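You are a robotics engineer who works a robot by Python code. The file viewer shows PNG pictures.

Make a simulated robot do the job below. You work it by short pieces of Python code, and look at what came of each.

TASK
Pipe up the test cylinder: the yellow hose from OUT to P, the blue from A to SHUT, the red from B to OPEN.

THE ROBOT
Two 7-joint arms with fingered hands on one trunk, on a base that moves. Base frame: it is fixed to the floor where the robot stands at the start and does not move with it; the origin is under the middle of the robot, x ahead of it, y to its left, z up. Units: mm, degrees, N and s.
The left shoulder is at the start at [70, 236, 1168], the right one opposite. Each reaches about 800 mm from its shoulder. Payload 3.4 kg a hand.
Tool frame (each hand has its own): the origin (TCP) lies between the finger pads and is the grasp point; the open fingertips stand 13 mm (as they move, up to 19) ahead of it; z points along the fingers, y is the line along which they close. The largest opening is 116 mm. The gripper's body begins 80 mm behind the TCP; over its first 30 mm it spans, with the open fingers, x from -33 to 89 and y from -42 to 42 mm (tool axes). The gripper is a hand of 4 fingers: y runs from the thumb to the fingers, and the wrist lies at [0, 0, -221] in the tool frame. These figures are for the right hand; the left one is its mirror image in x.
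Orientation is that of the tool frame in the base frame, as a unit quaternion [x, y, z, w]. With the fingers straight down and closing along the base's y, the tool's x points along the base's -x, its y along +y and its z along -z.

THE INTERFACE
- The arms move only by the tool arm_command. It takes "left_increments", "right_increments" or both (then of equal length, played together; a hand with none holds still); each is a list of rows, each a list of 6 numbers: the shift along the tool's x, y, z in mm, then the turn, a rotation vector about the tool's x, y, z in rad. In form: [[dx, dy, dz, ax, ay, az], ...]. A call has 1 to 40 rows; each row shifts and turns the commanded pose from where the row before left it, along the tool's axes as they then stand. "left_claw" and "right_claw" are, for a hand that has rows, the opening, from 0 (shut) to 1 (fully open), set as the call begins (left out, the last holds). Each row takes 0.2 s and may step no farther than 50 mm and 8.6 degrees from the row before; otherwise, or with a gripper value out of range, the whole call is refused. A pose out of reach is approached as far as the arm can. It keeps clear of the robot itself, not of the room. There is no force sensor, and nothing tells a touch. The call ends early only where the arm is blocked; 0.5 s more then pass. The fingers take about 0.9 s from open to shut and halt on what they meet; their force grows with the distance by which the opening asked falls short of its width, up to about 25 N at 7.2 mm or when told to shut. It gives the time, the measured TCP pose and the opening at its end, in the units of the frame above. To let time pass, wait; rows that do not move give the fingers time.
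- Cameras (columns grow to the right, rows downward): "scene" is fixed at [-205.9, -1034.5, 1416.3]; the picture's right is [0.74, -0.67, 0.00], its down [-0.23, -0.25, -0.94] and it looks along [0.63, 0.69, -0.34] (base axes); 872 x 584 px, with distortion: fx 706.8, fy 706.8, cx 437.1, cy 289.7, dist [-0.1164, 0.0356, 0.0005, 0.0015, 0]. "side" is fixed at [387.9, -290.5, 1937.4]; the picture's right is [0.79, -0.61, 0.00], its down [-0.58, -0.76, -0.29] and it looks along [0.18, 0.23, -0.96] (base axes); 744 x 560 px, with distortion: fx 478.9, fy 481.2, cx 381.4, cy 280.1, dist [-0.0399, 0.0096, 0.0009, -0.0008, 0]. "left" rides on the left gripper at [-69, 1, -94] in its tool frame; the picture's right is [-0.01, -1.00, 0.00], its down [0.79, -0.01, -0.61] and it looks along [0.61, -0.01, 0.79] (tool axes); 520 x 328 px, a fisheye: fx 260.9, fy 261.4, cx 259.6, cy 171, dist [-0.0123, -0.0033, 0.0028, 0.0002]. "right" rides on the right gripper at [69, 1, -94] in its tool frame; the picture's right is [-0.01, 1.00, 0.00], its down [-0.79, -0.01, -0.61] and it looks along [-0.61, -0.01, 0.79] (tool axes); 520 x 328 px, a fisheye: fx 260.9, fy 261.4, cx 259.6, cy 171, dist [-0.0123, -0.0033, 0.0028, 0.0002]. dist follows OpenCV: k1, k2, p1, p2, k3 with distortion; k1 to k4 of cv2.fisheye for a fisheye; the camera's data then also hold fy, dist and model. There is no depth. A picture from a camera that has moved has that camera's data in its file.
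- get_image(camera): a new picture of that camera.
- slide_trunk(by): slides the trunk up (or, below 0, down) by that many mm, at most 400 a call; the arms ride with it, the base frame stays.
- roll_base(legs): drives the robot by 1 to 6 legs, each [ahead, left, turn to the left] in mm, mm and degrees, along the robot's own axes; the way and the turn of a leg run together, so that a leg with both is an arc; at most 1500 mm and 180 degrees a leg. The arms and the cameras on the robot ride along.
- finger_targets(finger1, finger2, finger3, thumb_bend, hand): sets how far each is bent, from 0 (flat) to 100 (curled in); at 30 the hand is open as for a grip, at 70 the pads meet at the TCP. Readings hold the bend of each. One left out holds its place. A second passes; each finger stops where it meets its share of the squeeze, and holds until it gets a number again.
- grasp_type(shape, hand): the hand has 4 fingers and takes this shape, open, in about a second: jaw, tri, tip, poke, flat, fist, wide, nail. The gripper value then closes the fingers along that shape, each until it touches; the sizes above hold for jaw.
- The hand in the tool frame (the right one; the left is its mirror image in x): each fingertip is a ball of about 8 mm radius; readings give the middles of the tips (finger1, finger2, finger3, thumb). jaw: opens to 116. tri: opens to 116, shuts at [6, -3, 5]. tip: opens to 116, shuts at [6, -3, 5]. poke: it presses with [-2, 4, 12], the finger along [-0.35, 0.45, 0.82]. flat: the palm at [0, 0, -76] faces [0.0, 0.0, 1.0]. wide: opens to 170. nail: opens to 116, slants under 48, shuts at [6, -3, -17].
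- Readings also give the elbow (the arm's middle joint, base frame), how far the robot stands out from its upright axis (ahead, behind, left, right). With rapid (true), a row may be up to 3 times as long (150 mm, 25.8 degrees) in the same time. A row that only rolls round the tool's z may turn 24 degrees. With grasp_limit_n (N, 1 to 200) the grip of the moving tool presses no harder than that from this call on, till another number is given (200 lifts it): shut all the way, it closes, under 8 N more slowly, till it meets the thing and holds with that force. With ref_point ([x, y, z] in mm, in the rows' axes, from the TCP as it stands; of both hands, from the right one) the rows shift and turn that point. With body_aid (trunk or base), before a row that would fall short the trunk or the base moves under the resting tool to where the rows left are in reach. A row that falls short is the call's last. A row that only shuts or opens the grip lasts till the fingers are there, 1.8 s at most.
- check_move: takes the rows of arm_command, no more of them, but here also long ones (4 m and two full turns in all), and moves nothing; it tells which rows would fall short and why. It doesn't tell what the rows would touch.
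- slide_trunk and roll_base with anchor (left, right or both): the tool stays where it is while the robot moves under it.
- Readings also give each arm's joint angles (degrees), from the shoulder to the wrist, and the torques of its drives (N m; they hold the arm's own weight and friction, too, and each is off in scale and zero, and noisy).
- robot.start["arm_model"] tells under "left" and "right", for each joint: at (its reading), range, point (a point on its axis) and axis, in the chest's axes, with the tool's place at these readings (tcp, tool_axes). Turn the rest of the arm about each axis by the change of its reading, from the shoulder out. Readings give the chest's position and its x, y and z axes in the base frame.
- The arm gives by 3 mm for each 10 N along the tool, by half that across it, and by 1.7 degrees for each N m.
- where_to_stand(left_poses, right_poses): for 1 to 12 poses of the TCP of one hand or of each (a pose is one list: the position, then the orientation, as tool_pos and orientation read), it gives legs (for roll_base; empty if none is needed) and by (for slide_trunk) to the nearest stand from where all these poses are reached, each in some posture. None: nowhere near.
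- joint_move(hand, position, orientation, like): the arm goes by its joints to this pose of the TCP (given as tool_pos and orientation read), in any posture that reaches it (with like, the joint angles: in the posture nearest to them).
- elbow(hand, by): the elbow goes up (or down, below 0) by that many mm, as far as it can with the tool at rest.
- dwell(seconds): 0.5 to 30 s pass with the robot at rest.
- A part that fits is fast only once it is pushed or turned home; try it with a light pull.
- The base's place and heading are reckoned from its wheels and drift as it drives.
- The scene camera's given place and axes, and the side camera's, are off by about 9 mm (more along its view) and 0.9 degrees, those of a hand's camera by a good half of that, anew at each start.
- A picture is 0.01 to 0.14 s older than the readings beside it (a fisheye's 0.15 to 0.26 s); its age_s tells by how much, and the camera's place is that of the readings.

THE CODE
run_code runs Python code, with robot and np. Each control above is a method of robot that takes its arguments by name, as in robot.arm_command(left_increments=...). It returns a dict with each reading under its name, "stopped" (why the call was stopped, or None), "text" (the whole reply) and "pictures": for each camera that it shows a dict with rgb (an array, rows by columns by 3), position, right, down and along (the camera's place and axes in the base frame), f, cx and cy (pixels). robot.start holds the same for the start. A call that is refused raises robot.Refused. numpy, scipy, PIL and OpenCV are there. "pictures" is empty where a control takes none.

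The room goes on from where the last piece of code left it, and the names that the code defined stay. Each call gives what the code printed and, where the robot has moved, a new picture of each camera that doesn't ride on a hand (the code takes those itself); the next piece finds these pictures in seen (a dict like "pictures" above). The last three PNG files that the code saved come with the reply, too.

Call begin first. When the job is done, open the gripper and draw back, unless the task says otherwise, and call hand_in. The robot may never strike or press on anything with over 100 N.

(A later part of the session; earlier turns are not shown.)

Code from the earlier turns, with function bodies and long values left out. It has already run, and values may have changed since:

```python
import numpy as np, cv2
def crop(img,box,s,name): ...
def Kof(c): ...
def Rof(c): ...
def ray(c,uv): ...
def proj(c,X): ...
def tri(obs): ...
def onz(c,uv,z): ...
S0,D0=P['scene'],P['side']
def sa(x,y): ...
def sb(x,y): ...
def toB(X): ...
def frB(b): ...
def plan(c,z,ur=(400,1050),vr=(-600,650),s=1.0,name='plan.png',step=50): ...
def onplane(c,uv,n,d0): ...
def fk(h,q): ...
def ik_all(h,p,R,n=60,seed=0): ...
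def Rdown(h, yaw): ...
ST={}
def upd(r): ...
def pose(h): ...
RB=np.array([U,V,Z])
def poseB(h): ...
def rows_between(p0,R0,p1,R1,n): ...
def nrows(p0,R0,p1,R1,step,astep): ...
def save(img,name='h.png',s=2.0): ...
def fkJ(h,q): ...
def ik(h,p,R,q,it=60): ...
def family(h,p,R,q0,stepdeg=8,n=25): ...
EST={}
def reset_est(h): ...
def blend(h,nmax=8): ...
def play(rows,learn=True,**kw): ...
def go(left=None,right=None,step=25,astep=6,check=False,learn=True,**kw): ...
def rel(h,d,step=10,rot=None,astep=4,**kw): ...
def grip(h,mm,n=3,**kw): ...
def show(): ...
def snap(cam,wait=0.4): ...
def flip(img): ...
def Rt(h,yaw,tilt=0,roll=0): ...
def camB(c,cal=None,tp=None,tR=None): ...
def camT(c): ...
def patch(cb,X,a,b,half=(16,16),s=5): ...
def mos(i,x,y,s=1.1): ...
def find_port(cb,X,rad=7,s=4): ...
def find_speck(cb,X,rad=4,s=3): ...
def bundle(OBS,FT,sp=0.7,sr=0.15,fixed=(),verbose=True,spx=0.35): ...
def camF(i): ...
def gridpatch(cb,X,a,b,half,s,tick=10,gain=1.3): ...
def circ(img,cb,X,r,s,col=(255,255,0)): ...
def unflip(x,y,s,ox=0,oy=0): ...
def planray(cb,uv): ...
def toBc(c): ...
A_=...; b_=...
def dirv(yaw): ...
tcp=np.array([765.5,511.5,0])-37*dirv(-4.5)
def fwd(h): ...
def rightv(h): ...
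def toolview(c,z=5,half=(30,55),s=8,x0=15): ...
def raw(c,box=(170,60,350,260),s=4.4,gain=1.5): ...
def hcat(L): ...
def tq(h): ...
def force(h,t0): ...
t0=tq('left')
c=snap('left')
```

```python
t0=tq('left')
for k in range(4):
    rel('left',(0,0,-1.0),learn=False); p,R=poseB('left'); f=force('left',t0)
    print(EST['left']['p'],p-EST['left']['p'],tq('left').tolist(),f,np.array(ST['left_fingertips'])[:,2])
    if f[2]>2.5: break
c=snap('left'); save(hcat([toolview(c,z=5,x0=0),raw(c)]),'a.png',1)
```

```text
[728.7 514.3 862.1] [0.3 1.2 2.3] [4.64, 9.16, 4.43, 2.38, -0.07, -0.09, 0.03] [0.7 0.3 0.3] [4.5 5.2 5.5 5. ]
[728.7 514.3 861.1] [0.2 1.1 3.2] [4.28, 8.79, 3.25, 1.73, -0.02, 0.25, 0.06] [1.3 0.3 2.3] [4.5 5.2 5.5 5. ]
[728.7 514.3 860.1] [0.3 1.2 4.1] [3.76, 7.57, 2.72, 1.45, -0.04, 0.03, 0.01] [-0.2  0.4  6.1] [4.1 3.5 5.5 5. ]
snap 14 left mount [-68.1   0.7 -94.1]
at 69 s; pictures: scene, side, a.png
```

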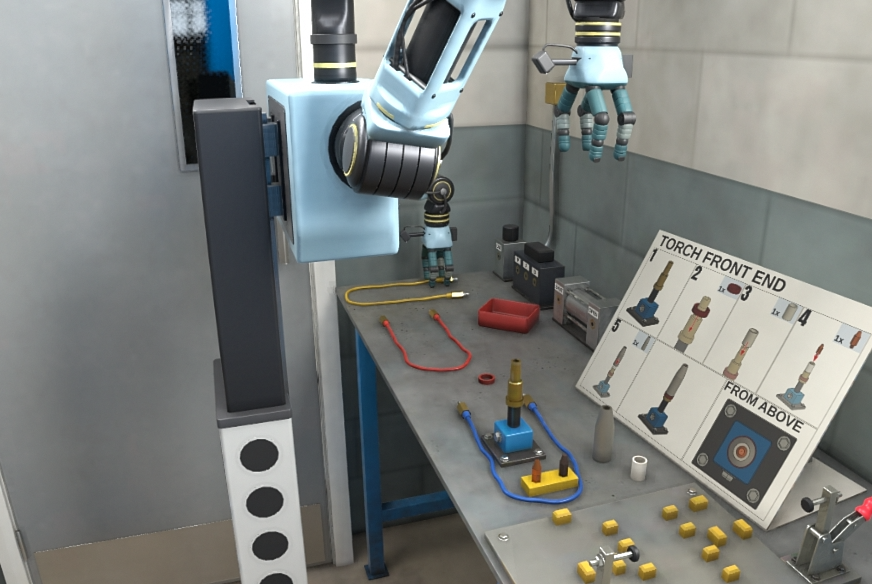

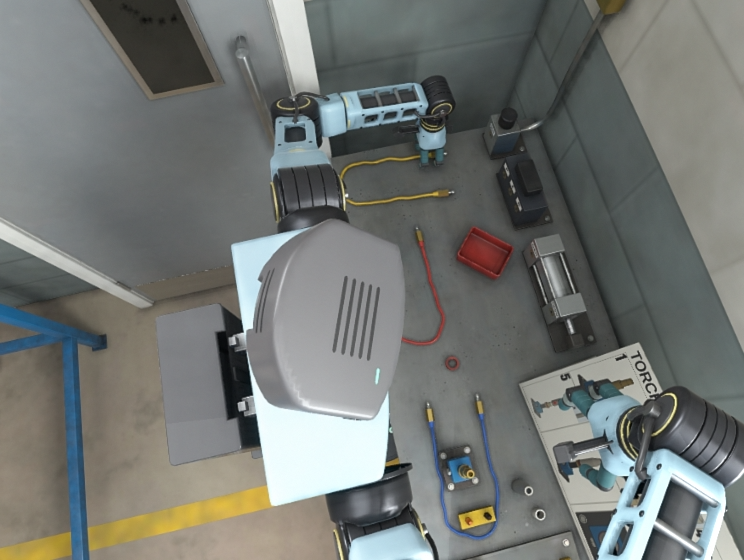

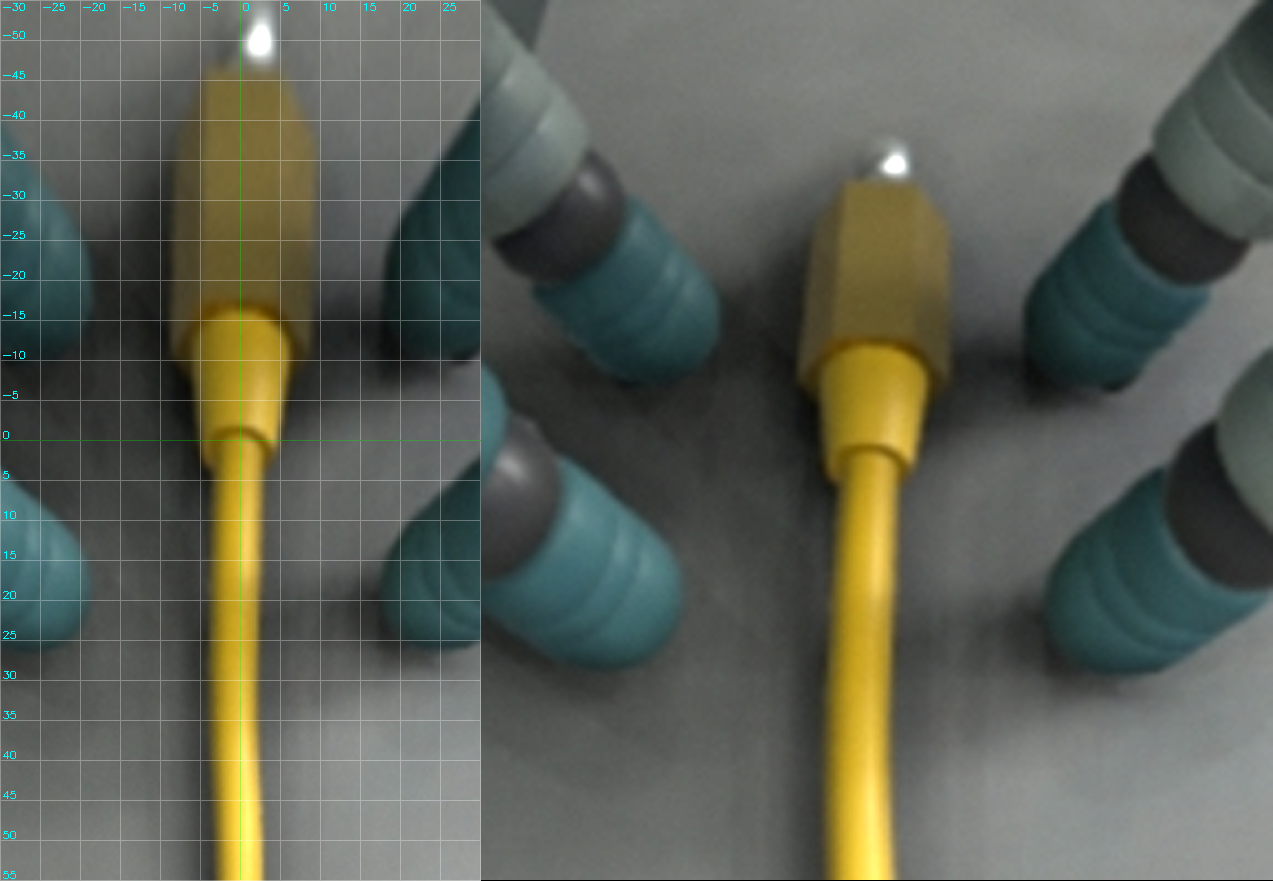

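```python
rel('left',(0,0,2.9),learn=False)
grip('left',22,n=3)
r=grip('left',0,n=6,grasp_limit_n=10); print(ST['left_opening'],ST['left_fingertips'],ST['left_bend'])
c=snap('left'); save(hcat([toolview(c,z=5,x0=5),raw(c)]),'a.png',1); show()
```

```text
3.6 [[-19.3, 9.7, 6.5], [19.5, 13.1, 3.9], [19.5, -12.7, 5.5], [-19.1, -10.9, 5.4]] [69.0, 66.0, 67.0, 70.0]
snap 15 left mount [-70.8   2.2 -95.2]
left est [728.8 514.4 863.4] meas-est [ 0.5 -0.2  0.8] x [0.997, -0.076, -0.001] z [-0.0, 0.002, -1.0] op 3.6 elb [ 430.   474.2 1144.4] q [-11.6, 58.6, 4.6, 89.0, -121.1, 81.8, 82.0]
right est [ 735.5 -173.5 1275.8] meas-est [-0.7 -0.8  0.6] x [-1.0, -0.005, 0.0] z [0.0, 0.0, -1.0] op 69.4 elb [ 504.8 -369.2 1517.8] q [-10.7, 146.6, 37.4, 112.2, -33.2, 81.8, 133.2]
chest [ 364.5   -1.1 1288. ] t 74.0
at 74 s; pictures: scene, side, a.png
```

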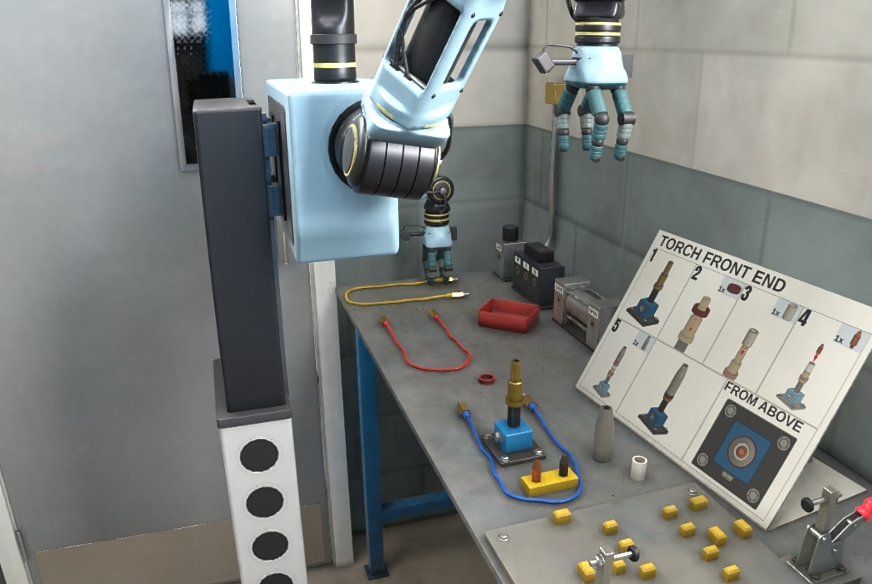

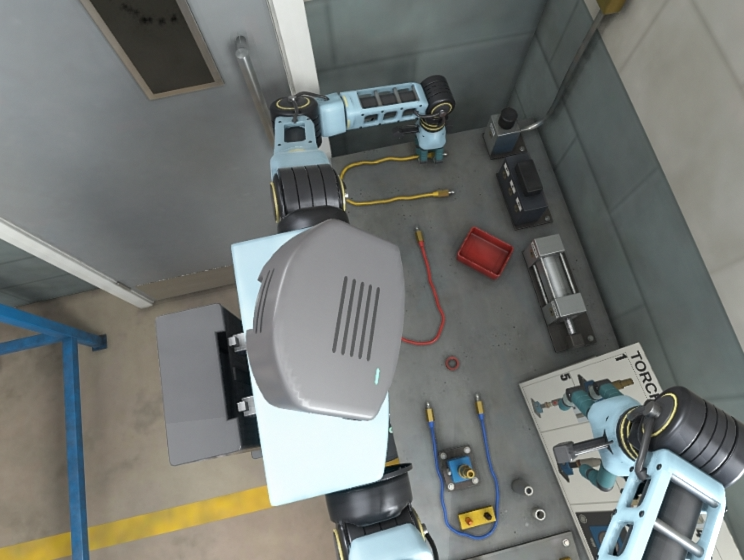

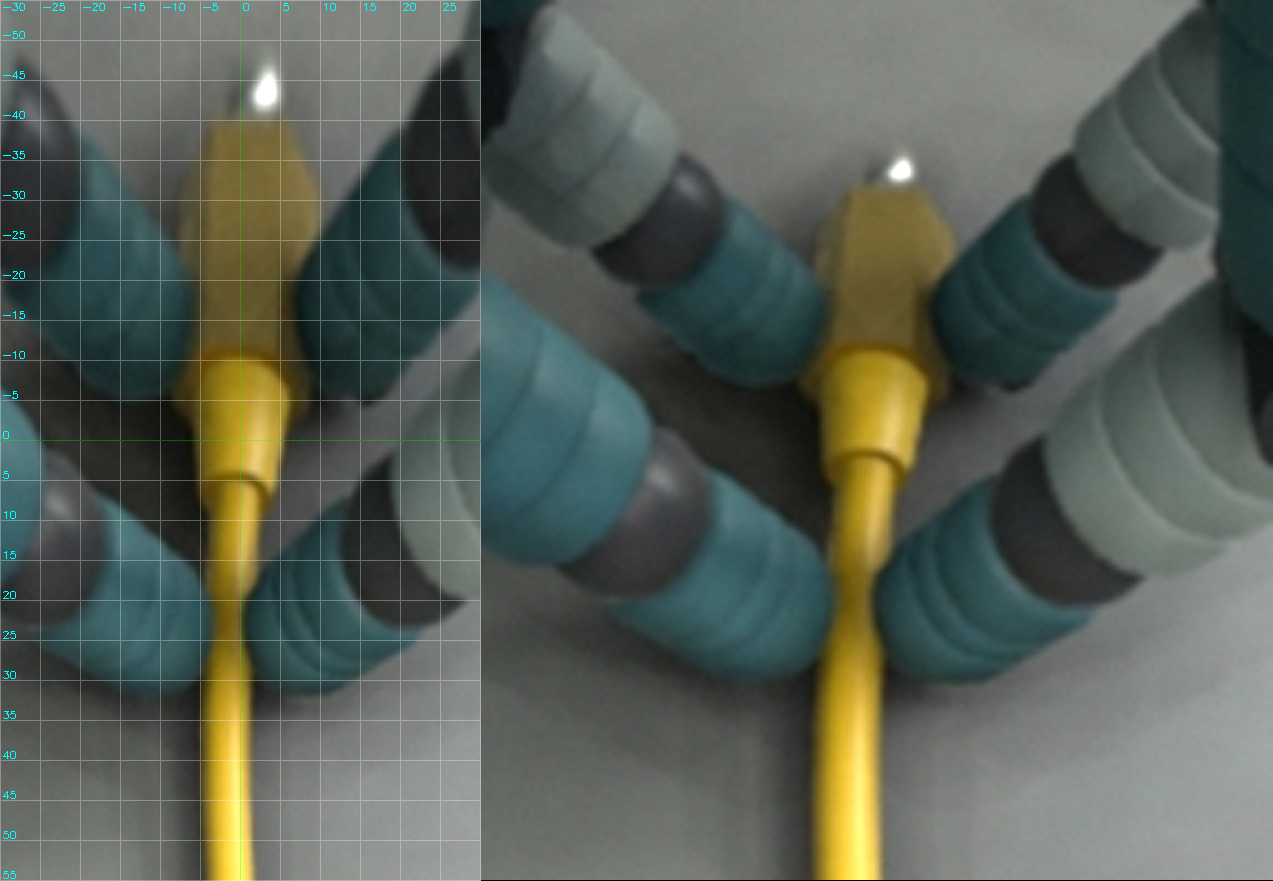

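```python
grip('left',0,n=4,grasp_limit_n=200); print(ST['left_opening'],ST['left_fingertips'],ST['left_bend'])
c0=snap('left')
rel('left',(0,0,48),step=6); print(ST['left_opening'],ST['left_fingertips'],ST['left_bend'])
c=snap('left'); save(hcat([toolview(c0,z=5,x0=5,half=(20,55)),toolview(c,z=5,x0=5,half=(20,55)),raw(c)]),'a.png',1); show()
```

```text
3.6 [[-19.3, 9.7, 6.5], [19.5, 13.1, 3.9], [19.5, -12.7, 5.5], [-19.1, -10.9, 5.4]] [69.0, 66.0, 67.0, 70.0]
snap 16 left mount [-70.8   2.4 -95.2]
1.6 [[-19.3, 9.7, 6.5], [19.5, 8.4, 1.3], [19.4, -5.9, 2.1], [-19.3, -10.3, 6.7]] [69.0, 71.0, 71.0, 70.0]
snap 17 left mount [-66.5   1.9 -94.9]
left est [728.7 514.4 911.3] meas-est [-1.1 -0.1 -1. ] x [0.997, -0.078, -0.001] z [-0.0, 0.002, -1.0] op 1.6 elb [ 424.4  475.3 1159.2] q [-15.1, 61.3, 12.0, 94.9, -118.1, 87.7, 83.8]
right est [ 735.5 -173.5 1275.9] meas-est [ 0.7  0.7 -0.1] x [-1.0, -0.005, 0.0] z [0.0, 0.0, -1.0] op 69.4 elb [ 505.  -375.8 1520. ] q [-10.6, 146.6, 37.4, 112.2, -33.1, 81.9, 133.2]
chest [ 365.8    0.6 1287.5] t 77.2
at 78 s; pictures: scene, side, a.png
```

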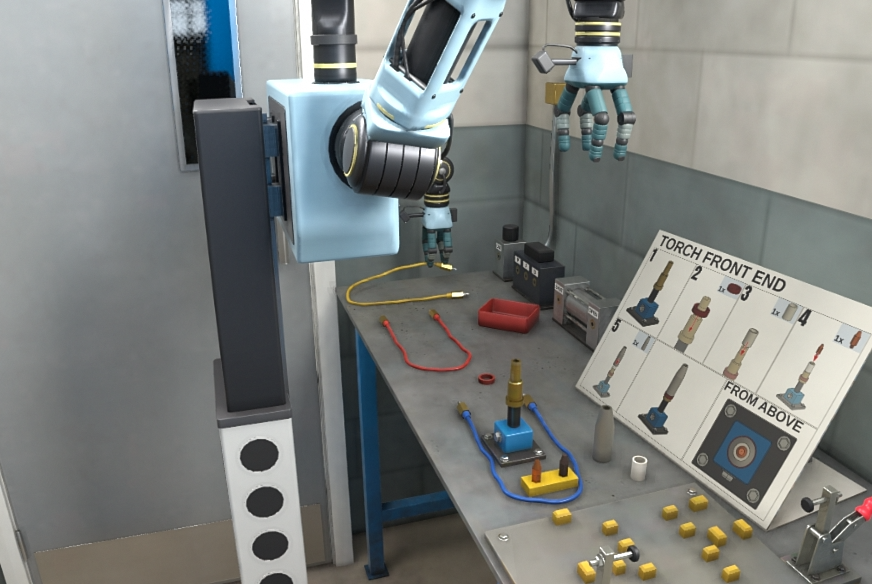

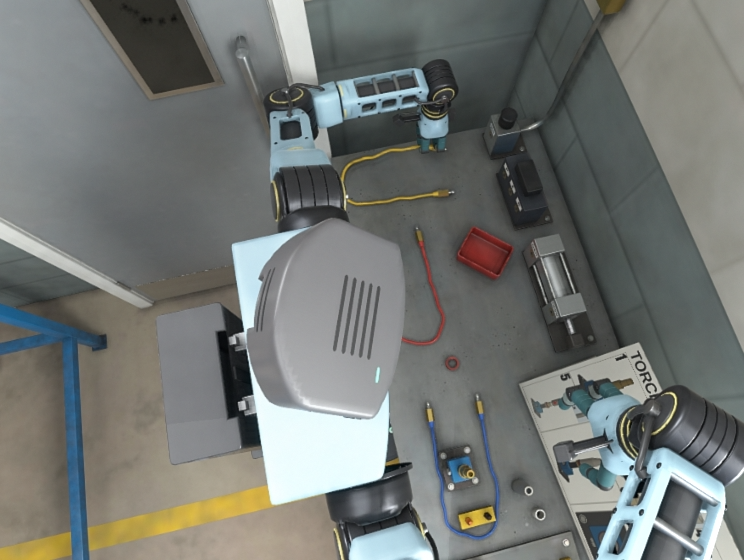

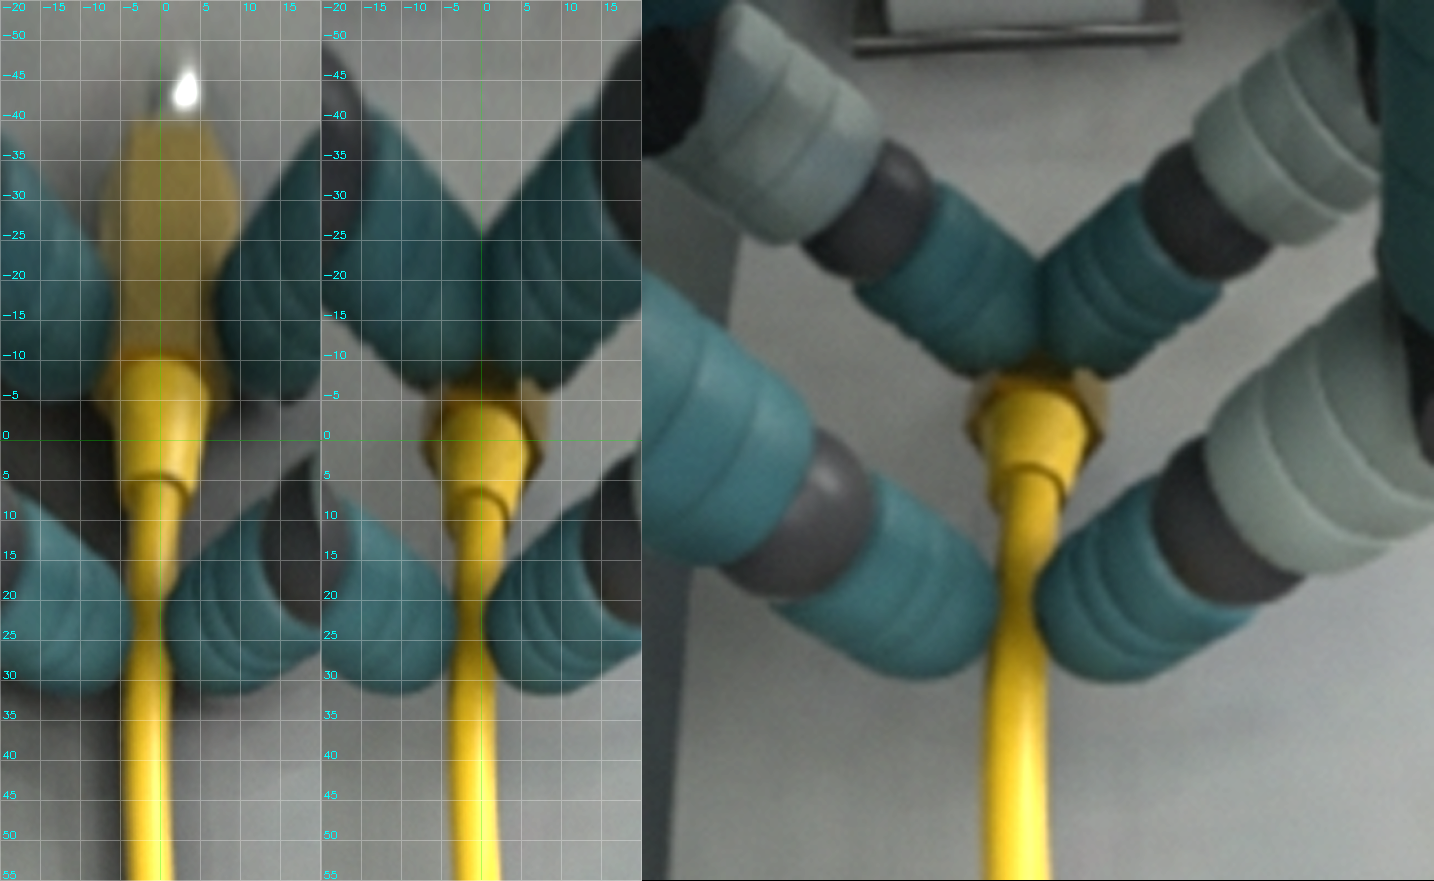

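```python
upd(robot.finger_targets(hand='left',finger2=58,finger3=58)); print(ST['left_fingertips'],ST['left_bend'])
c=snap('left'); save(hcat([toolview(c,z=5,x0=5,half=(20,55)),raw(c)]),'a.png',1)
qR=np.array(ST['right_joint angles']); ch=toB(ST['chest position'])
for p,yaw,tl in [((730,300,930),90,45),((730,330,930),90,40),((800,300,940),70,45),((700,330,930),60,40)]:
    F_=family('right',np.array(p)-ch,Rt('right',yaw,tl),[50,40,40,60,-50,60,60],stepdeg=20)
    print(p,yaw,tl)
    for m,q,e in F_[::2]:
        if m>5: print('   ',round(m),q,e+ch)
```

```text
[[-19.3, 9.7, 6.5], [18.9, 26.9, 5.1], [19.2, -26.9, 5.7], [-19.3, -10.3, 6.7]] [69.0, 57.0, 57.0, 70.0]
snap 18 left mount [-66.9   1.5 -94. ]
(730, 300, 930) 90 45
    9 [  50.1  -13.5  -83.    63.3 -117.    43.2   69. ] [ 634.8 -143.8 1124.8]
    8 [  68.   -14.8 -105.4   63.3  -95.4   28.1   76.5] [ 669.2 -138.8 1184.9]
(730, 330, 930) 90 40
(800, 300, 940) 70 45
    6 [  54.2  -16.7  -84.2   57.2 -131.6   39.8   96.1] [ 641.2 -129.7 1142.3]
(700, 330, 930) 60 40
at 79 s; pictures: scene, side, a.png
```

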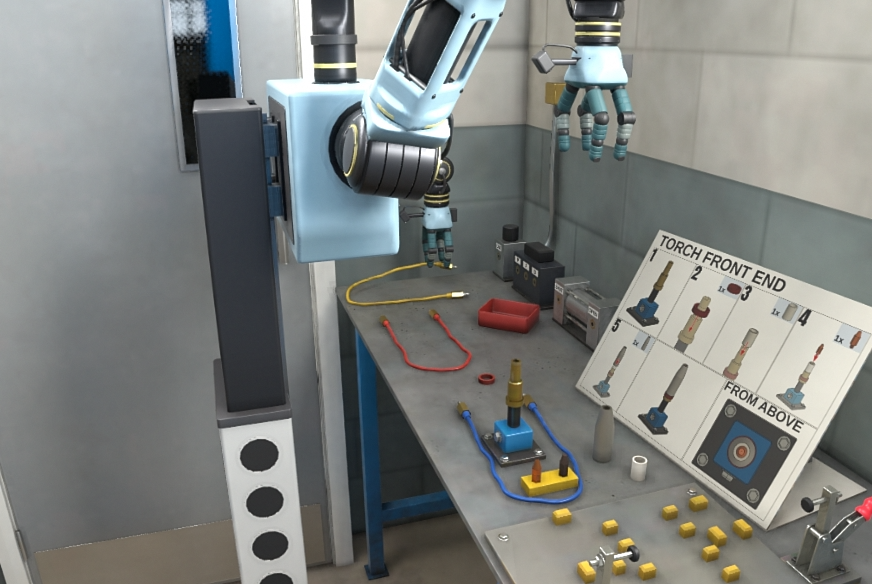

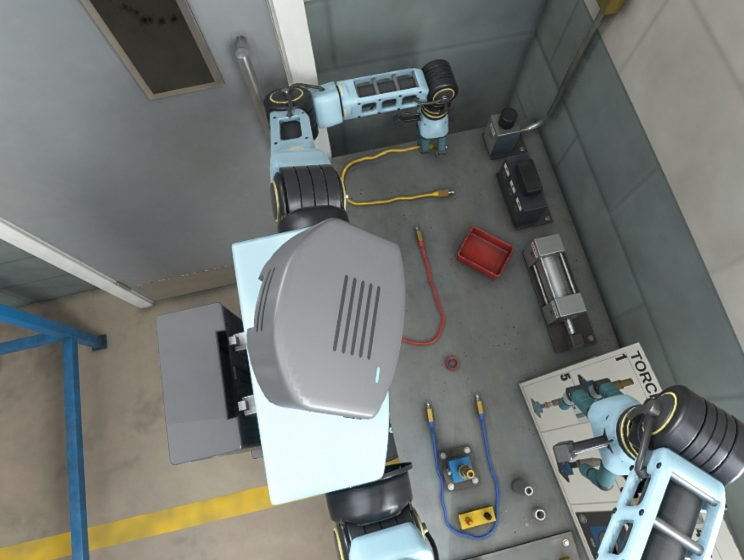

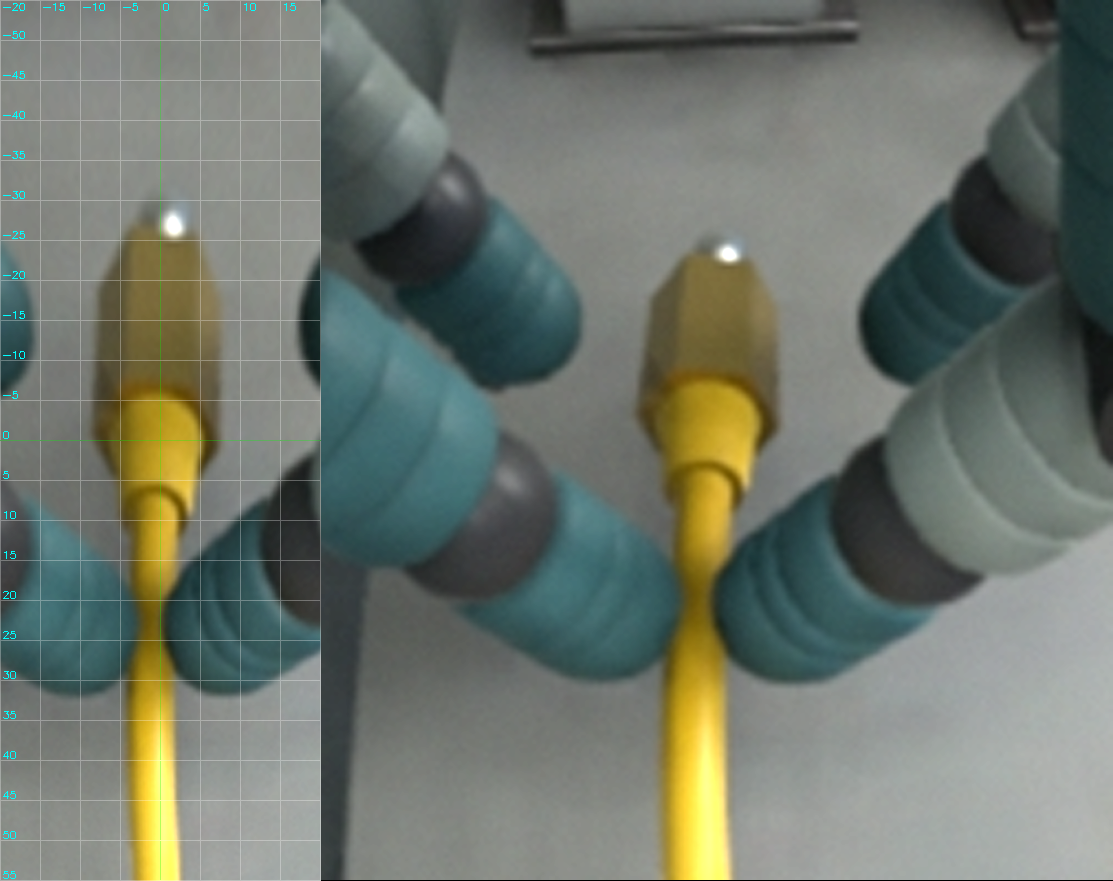

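```python
go(left=((728.7,514.4,865),None),step=6)
grip('left',30,n=4)
rel('left',(0,0,35),step=10)
upd(robot.grasp_type(shape='nail',hand='left'))
grip('left',30,n=6); print(ST['left_opening'],ST['left_fingertips'],ST['left_bend'])
c=snap('left'); show()
save(np.clip(flip(c['rgb'])*1.5,0,255).astype(np.uint8),'a.png',2.5)
save(hcat([gridpatch(camB(c),(750,512,858),(0,-1,0),(-1,0,0),(25,55),7,tick=5),gridpatch(camT(c),(-19,0,-25),(0,1,0),(0,0,1),(85,40),5,tick=10,gain=1.6)]),'b.png',1)
```

```text
29.3 [[-19.1, 22.9, -16.5], [18.9, 23.0, -17.3], [18.6, -22.3, -17.5], [-18.6, -22.9, -16.9]] [64.0, 63.0, 64.0, 48.0]
snap 19 left mount [-66.9   2.1 -95.4]
left est [728.4 514.8 899.9] meas-est [-0.6  0.7 -1.2] x [0.997, -0.078, -0.001] z [-0.0, 0.002, -1.0] op 29.3 elb [ 425.6  476.4 1154.9] q [-14.5, 61.2, 9.9, 93.6, -118.5, 85.8, 83.7]
right est [ 735.8 -173.3 1275.8] meas-est [ 0.3  0.4 -0.1] x [-1.0, -0.005, 0.0] z [0.0, 0.0, -1.0] op 69.4 elb [ 505.  -375.8 1520. ] q [-10.6, 146.6, 37.4, 112.2, -33.1, 81.9, 133.2]
chest [ 365.7    0.5 1287.5] t 87.0
at 87 s; pictures: scene, side, a.png, b.png
```

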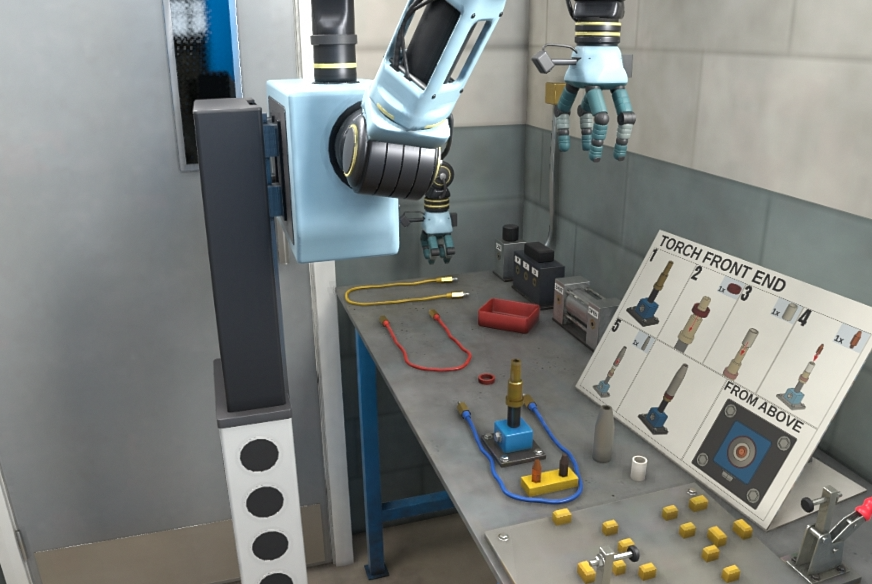

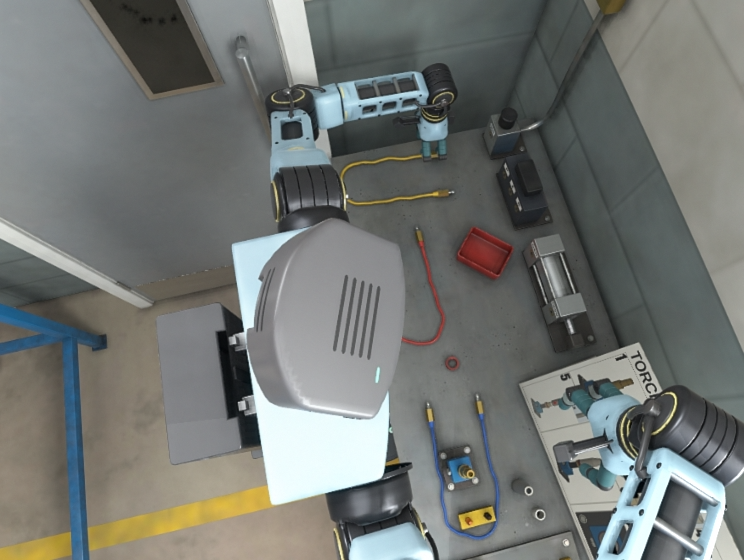

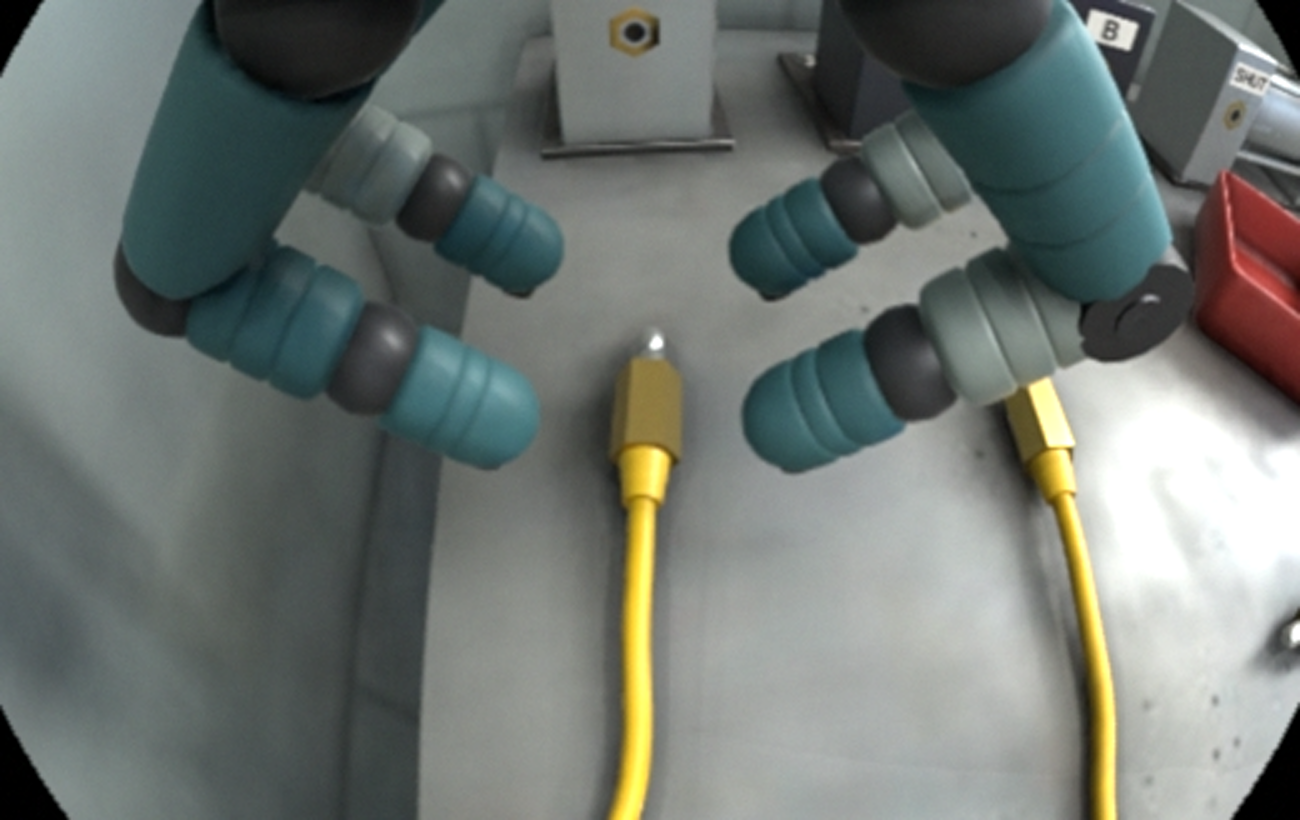

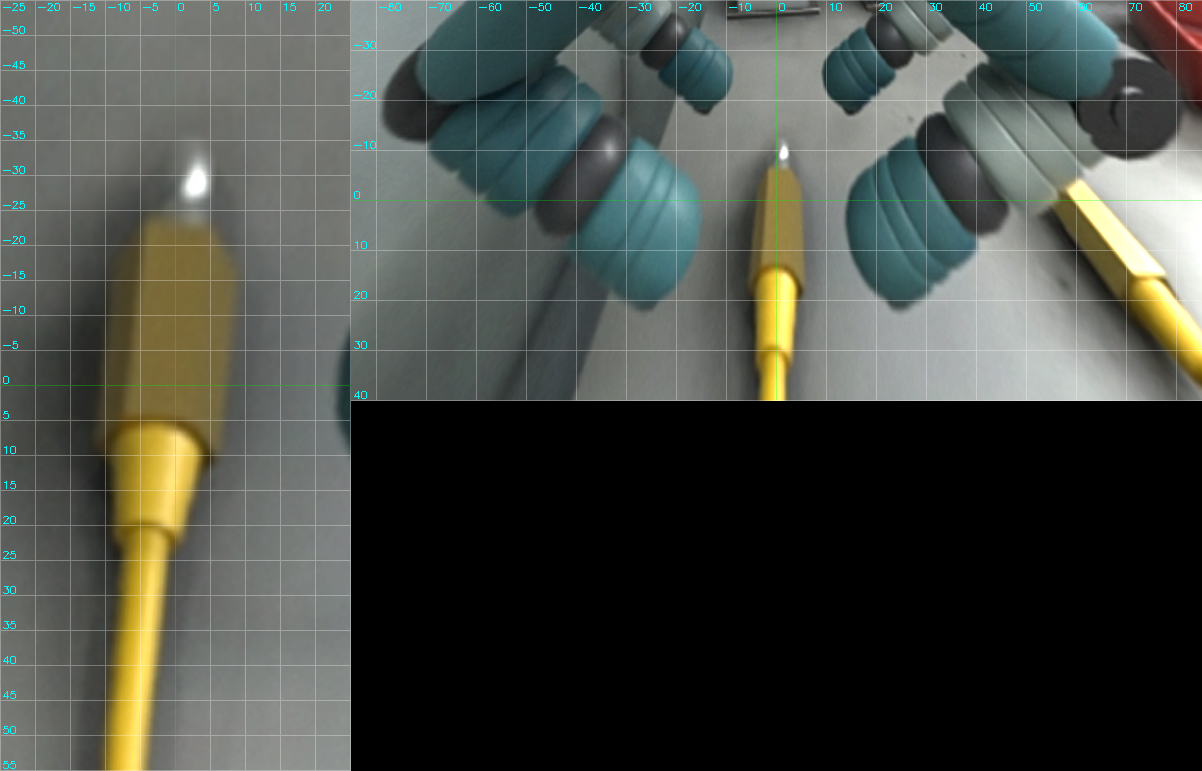

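```python
def touch_down(h,nmax=8,dz=1.0,thr=2.0):
    rel(h,(0,0,-dz),learn=False); t0=tq(h)
    for k in range(nmax):
        rel(h,(0,0,-dz),learn=False); p,R=poseB(h); f=force(h,t0)
        print(EST[h]['p'],p-EST[h]['p'],f)
        if f[2]>thr: return True
    return False
yaw=-5.5; tcp=np.array([766.5,512,0])-36*dirv(yaw)
go(left=((tcp[0],tcp[1],848),Rt('left',yaw)),step=8)
touch_down('left',10)
c=snap('left'); save(hcat([toolview(c,z=-16.5,x0=5),raw(c,box=(160,40,360,240))]),'a.png',1); print(ST['left_fingertips'])
```

```text
[730.7 515.4 845.9] [0.9 0.2 0.6] [-0.5 -0.4  0.6]
[730.7 515.4 844.9] [0.9 0.2 1.4] [ 0.6 -0.4 -0.1]
[730.7 515.4 843.9] [0.1 0.4 0.9] [ 0.6  0.1 -1.1]
[730.7 515.4 842.9] [0.1 0.6 1.3] [ 1.5  0.7 -2. ]
[730.7 515.4 841.9] [-0.8 -0.9  0.6] [-0.3 -0.5  0.7]
[730.7 515.4 840.9] [-0.9 -0.8  1.4] [-0.9 -0.1  1.3]
[730.7 515.4 839.9] [ 0.7 -1.1  1.6] [-0.8  0.9  2.9]
snap 20 left mount [-69.9   0.4 -94.2]
[[-18.6, 23.0, -17.8], [19.0, 23.6, -17.2], [18.6, -22.3, -17.5], [-18.7, -23.1, -17.9]]
at 93 s; pictures: scene, side, a.png
```

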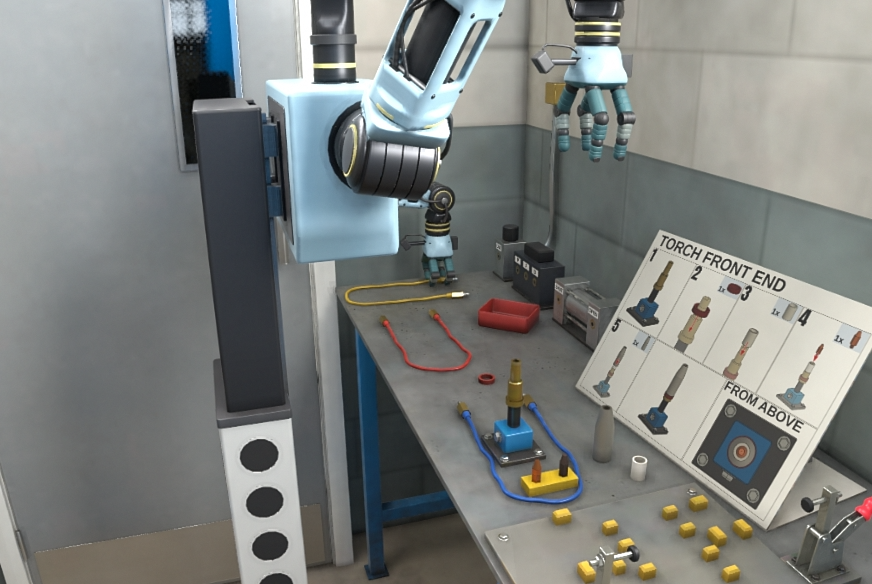

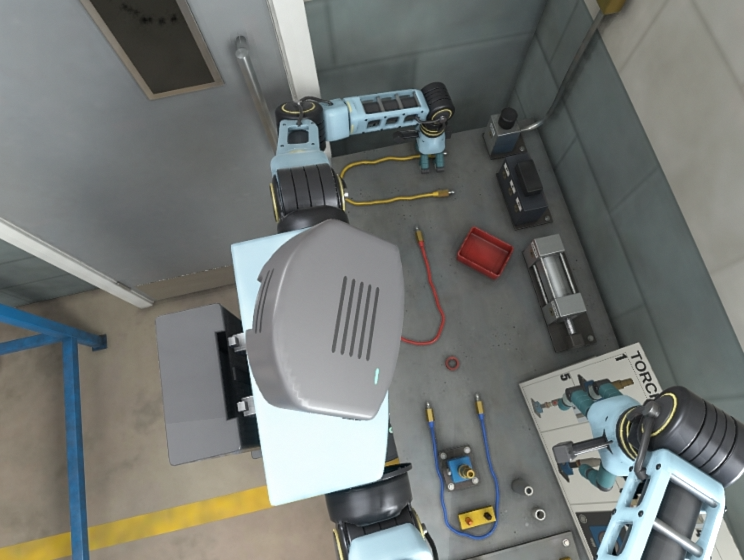

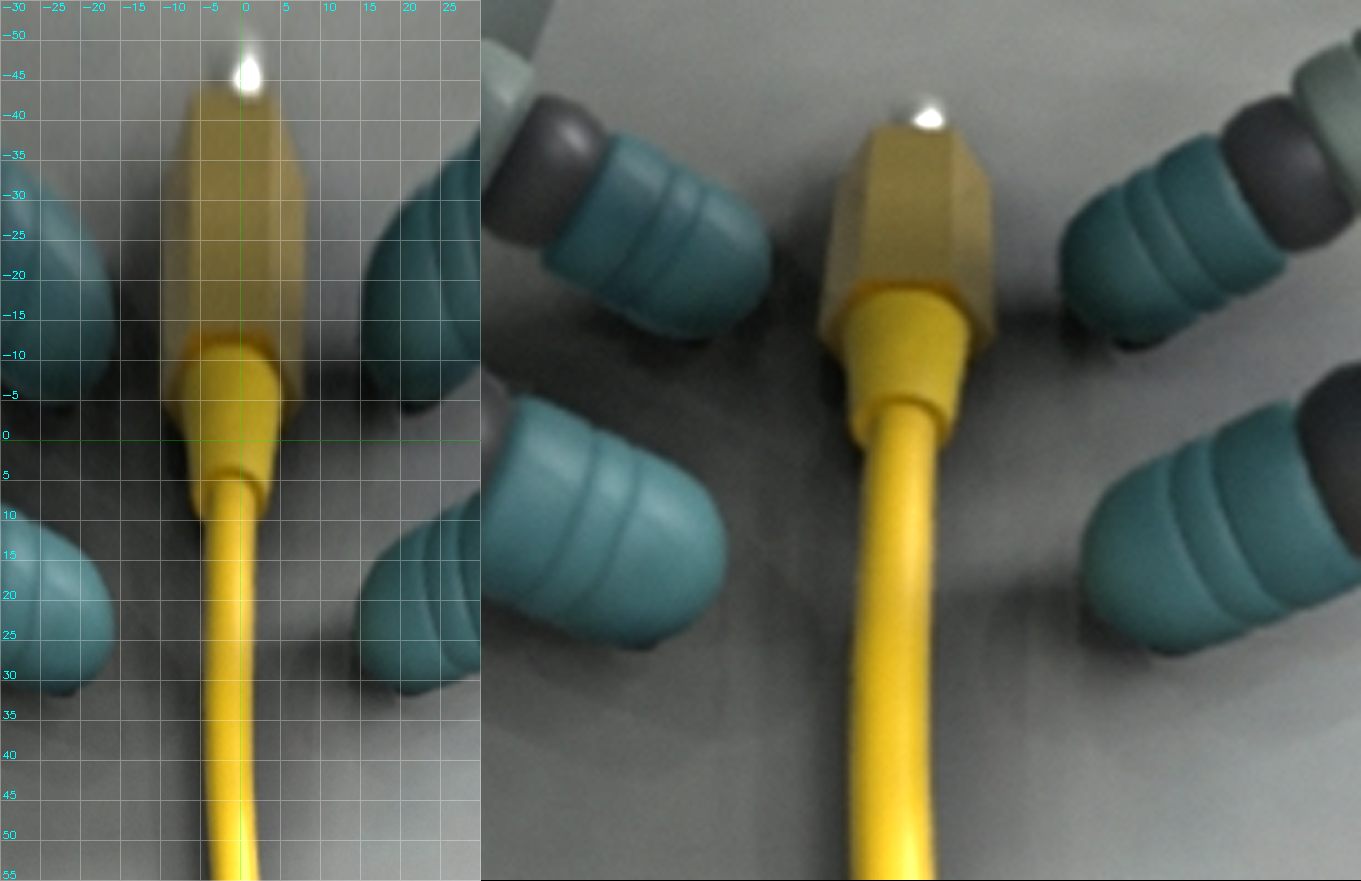

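```python
def fing(h): print(h,ST[h+'_opening'],ST[h+'_fingertips'],ST[h+'_bend'])
grip('left',0,n=5,grasp_limit_n=5,learn=False); fing('left'); c0=snap('left')
rel('left',(0,0,16),step=8); fing('left'); c=snap('left')
save(hcat([raw(c0,box=(190,40,330,240)),raw(c,box=(190,40,330,240))]),'a.png',1)
```

```text
left 5.6 [[-18.3, 9.5, -16.7], [19.3, 14.8, -18.1], [19.0, -14.1, -18.8], [-19.3, -8.7, -17.6]] [74.0, 71.0, 71.0, 52.0]
snap 21 left mount [-69.5   1.7 -94.5]
left 3.7 [[-19.0, 10.0, -15.9], [18.9, 11.9, -18.8], [20.2, -12.6, -18.5], [-18.2, -9.8, -15.3]] [74.0, 73.0, 73.0, 52.0]
snap 22 left mount [-70.    0.4 -93.8]
at 95 s; pictures: scene, side, a.png
```

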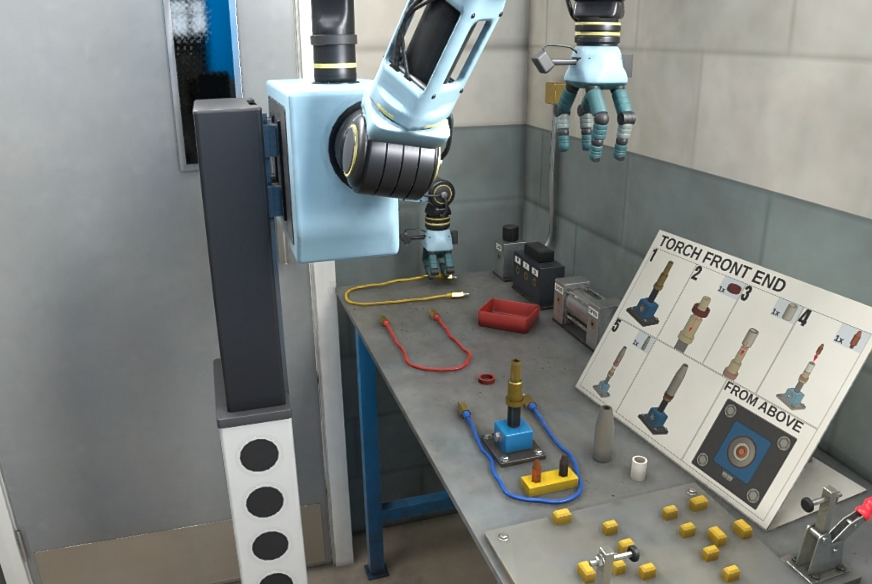

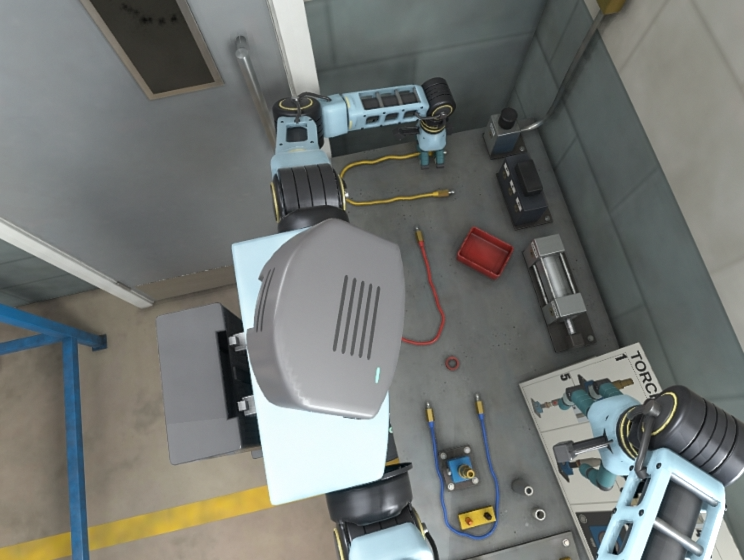

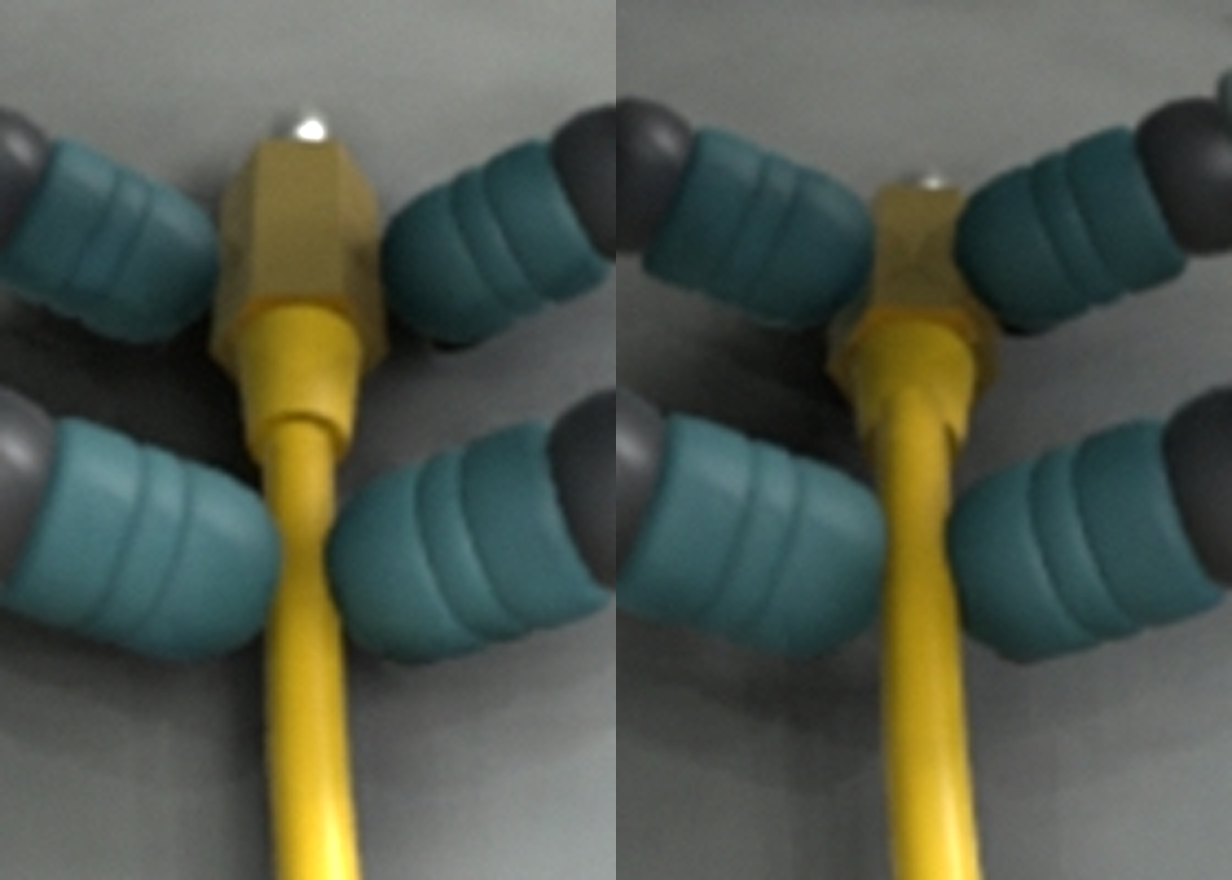

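```python
upd(robot.dwell(seconds=3)); fing('left'); c1=snap('left')
s=snap('scene')
save(hcat([raw(c,box=(190,40,330,240)),raw(c1,box=(190,40,330,240))]),'a.png',1)
crop(s['rgb'],(380,220,490,310),9,'b.png')
```

```text
left 3.7 [[-18.6, 9.9, -17.3], [18.9, 11.9, -18.8], [20.2, -12.6, -18.5], [-18.2, -9.8, -15.3]] [74.0, 73.0, 73.0, 52.0]
snap 23 left mount [-70.    0.2 -93.9]
at 98 s; pictures: scene, side, a.png, b.png
```

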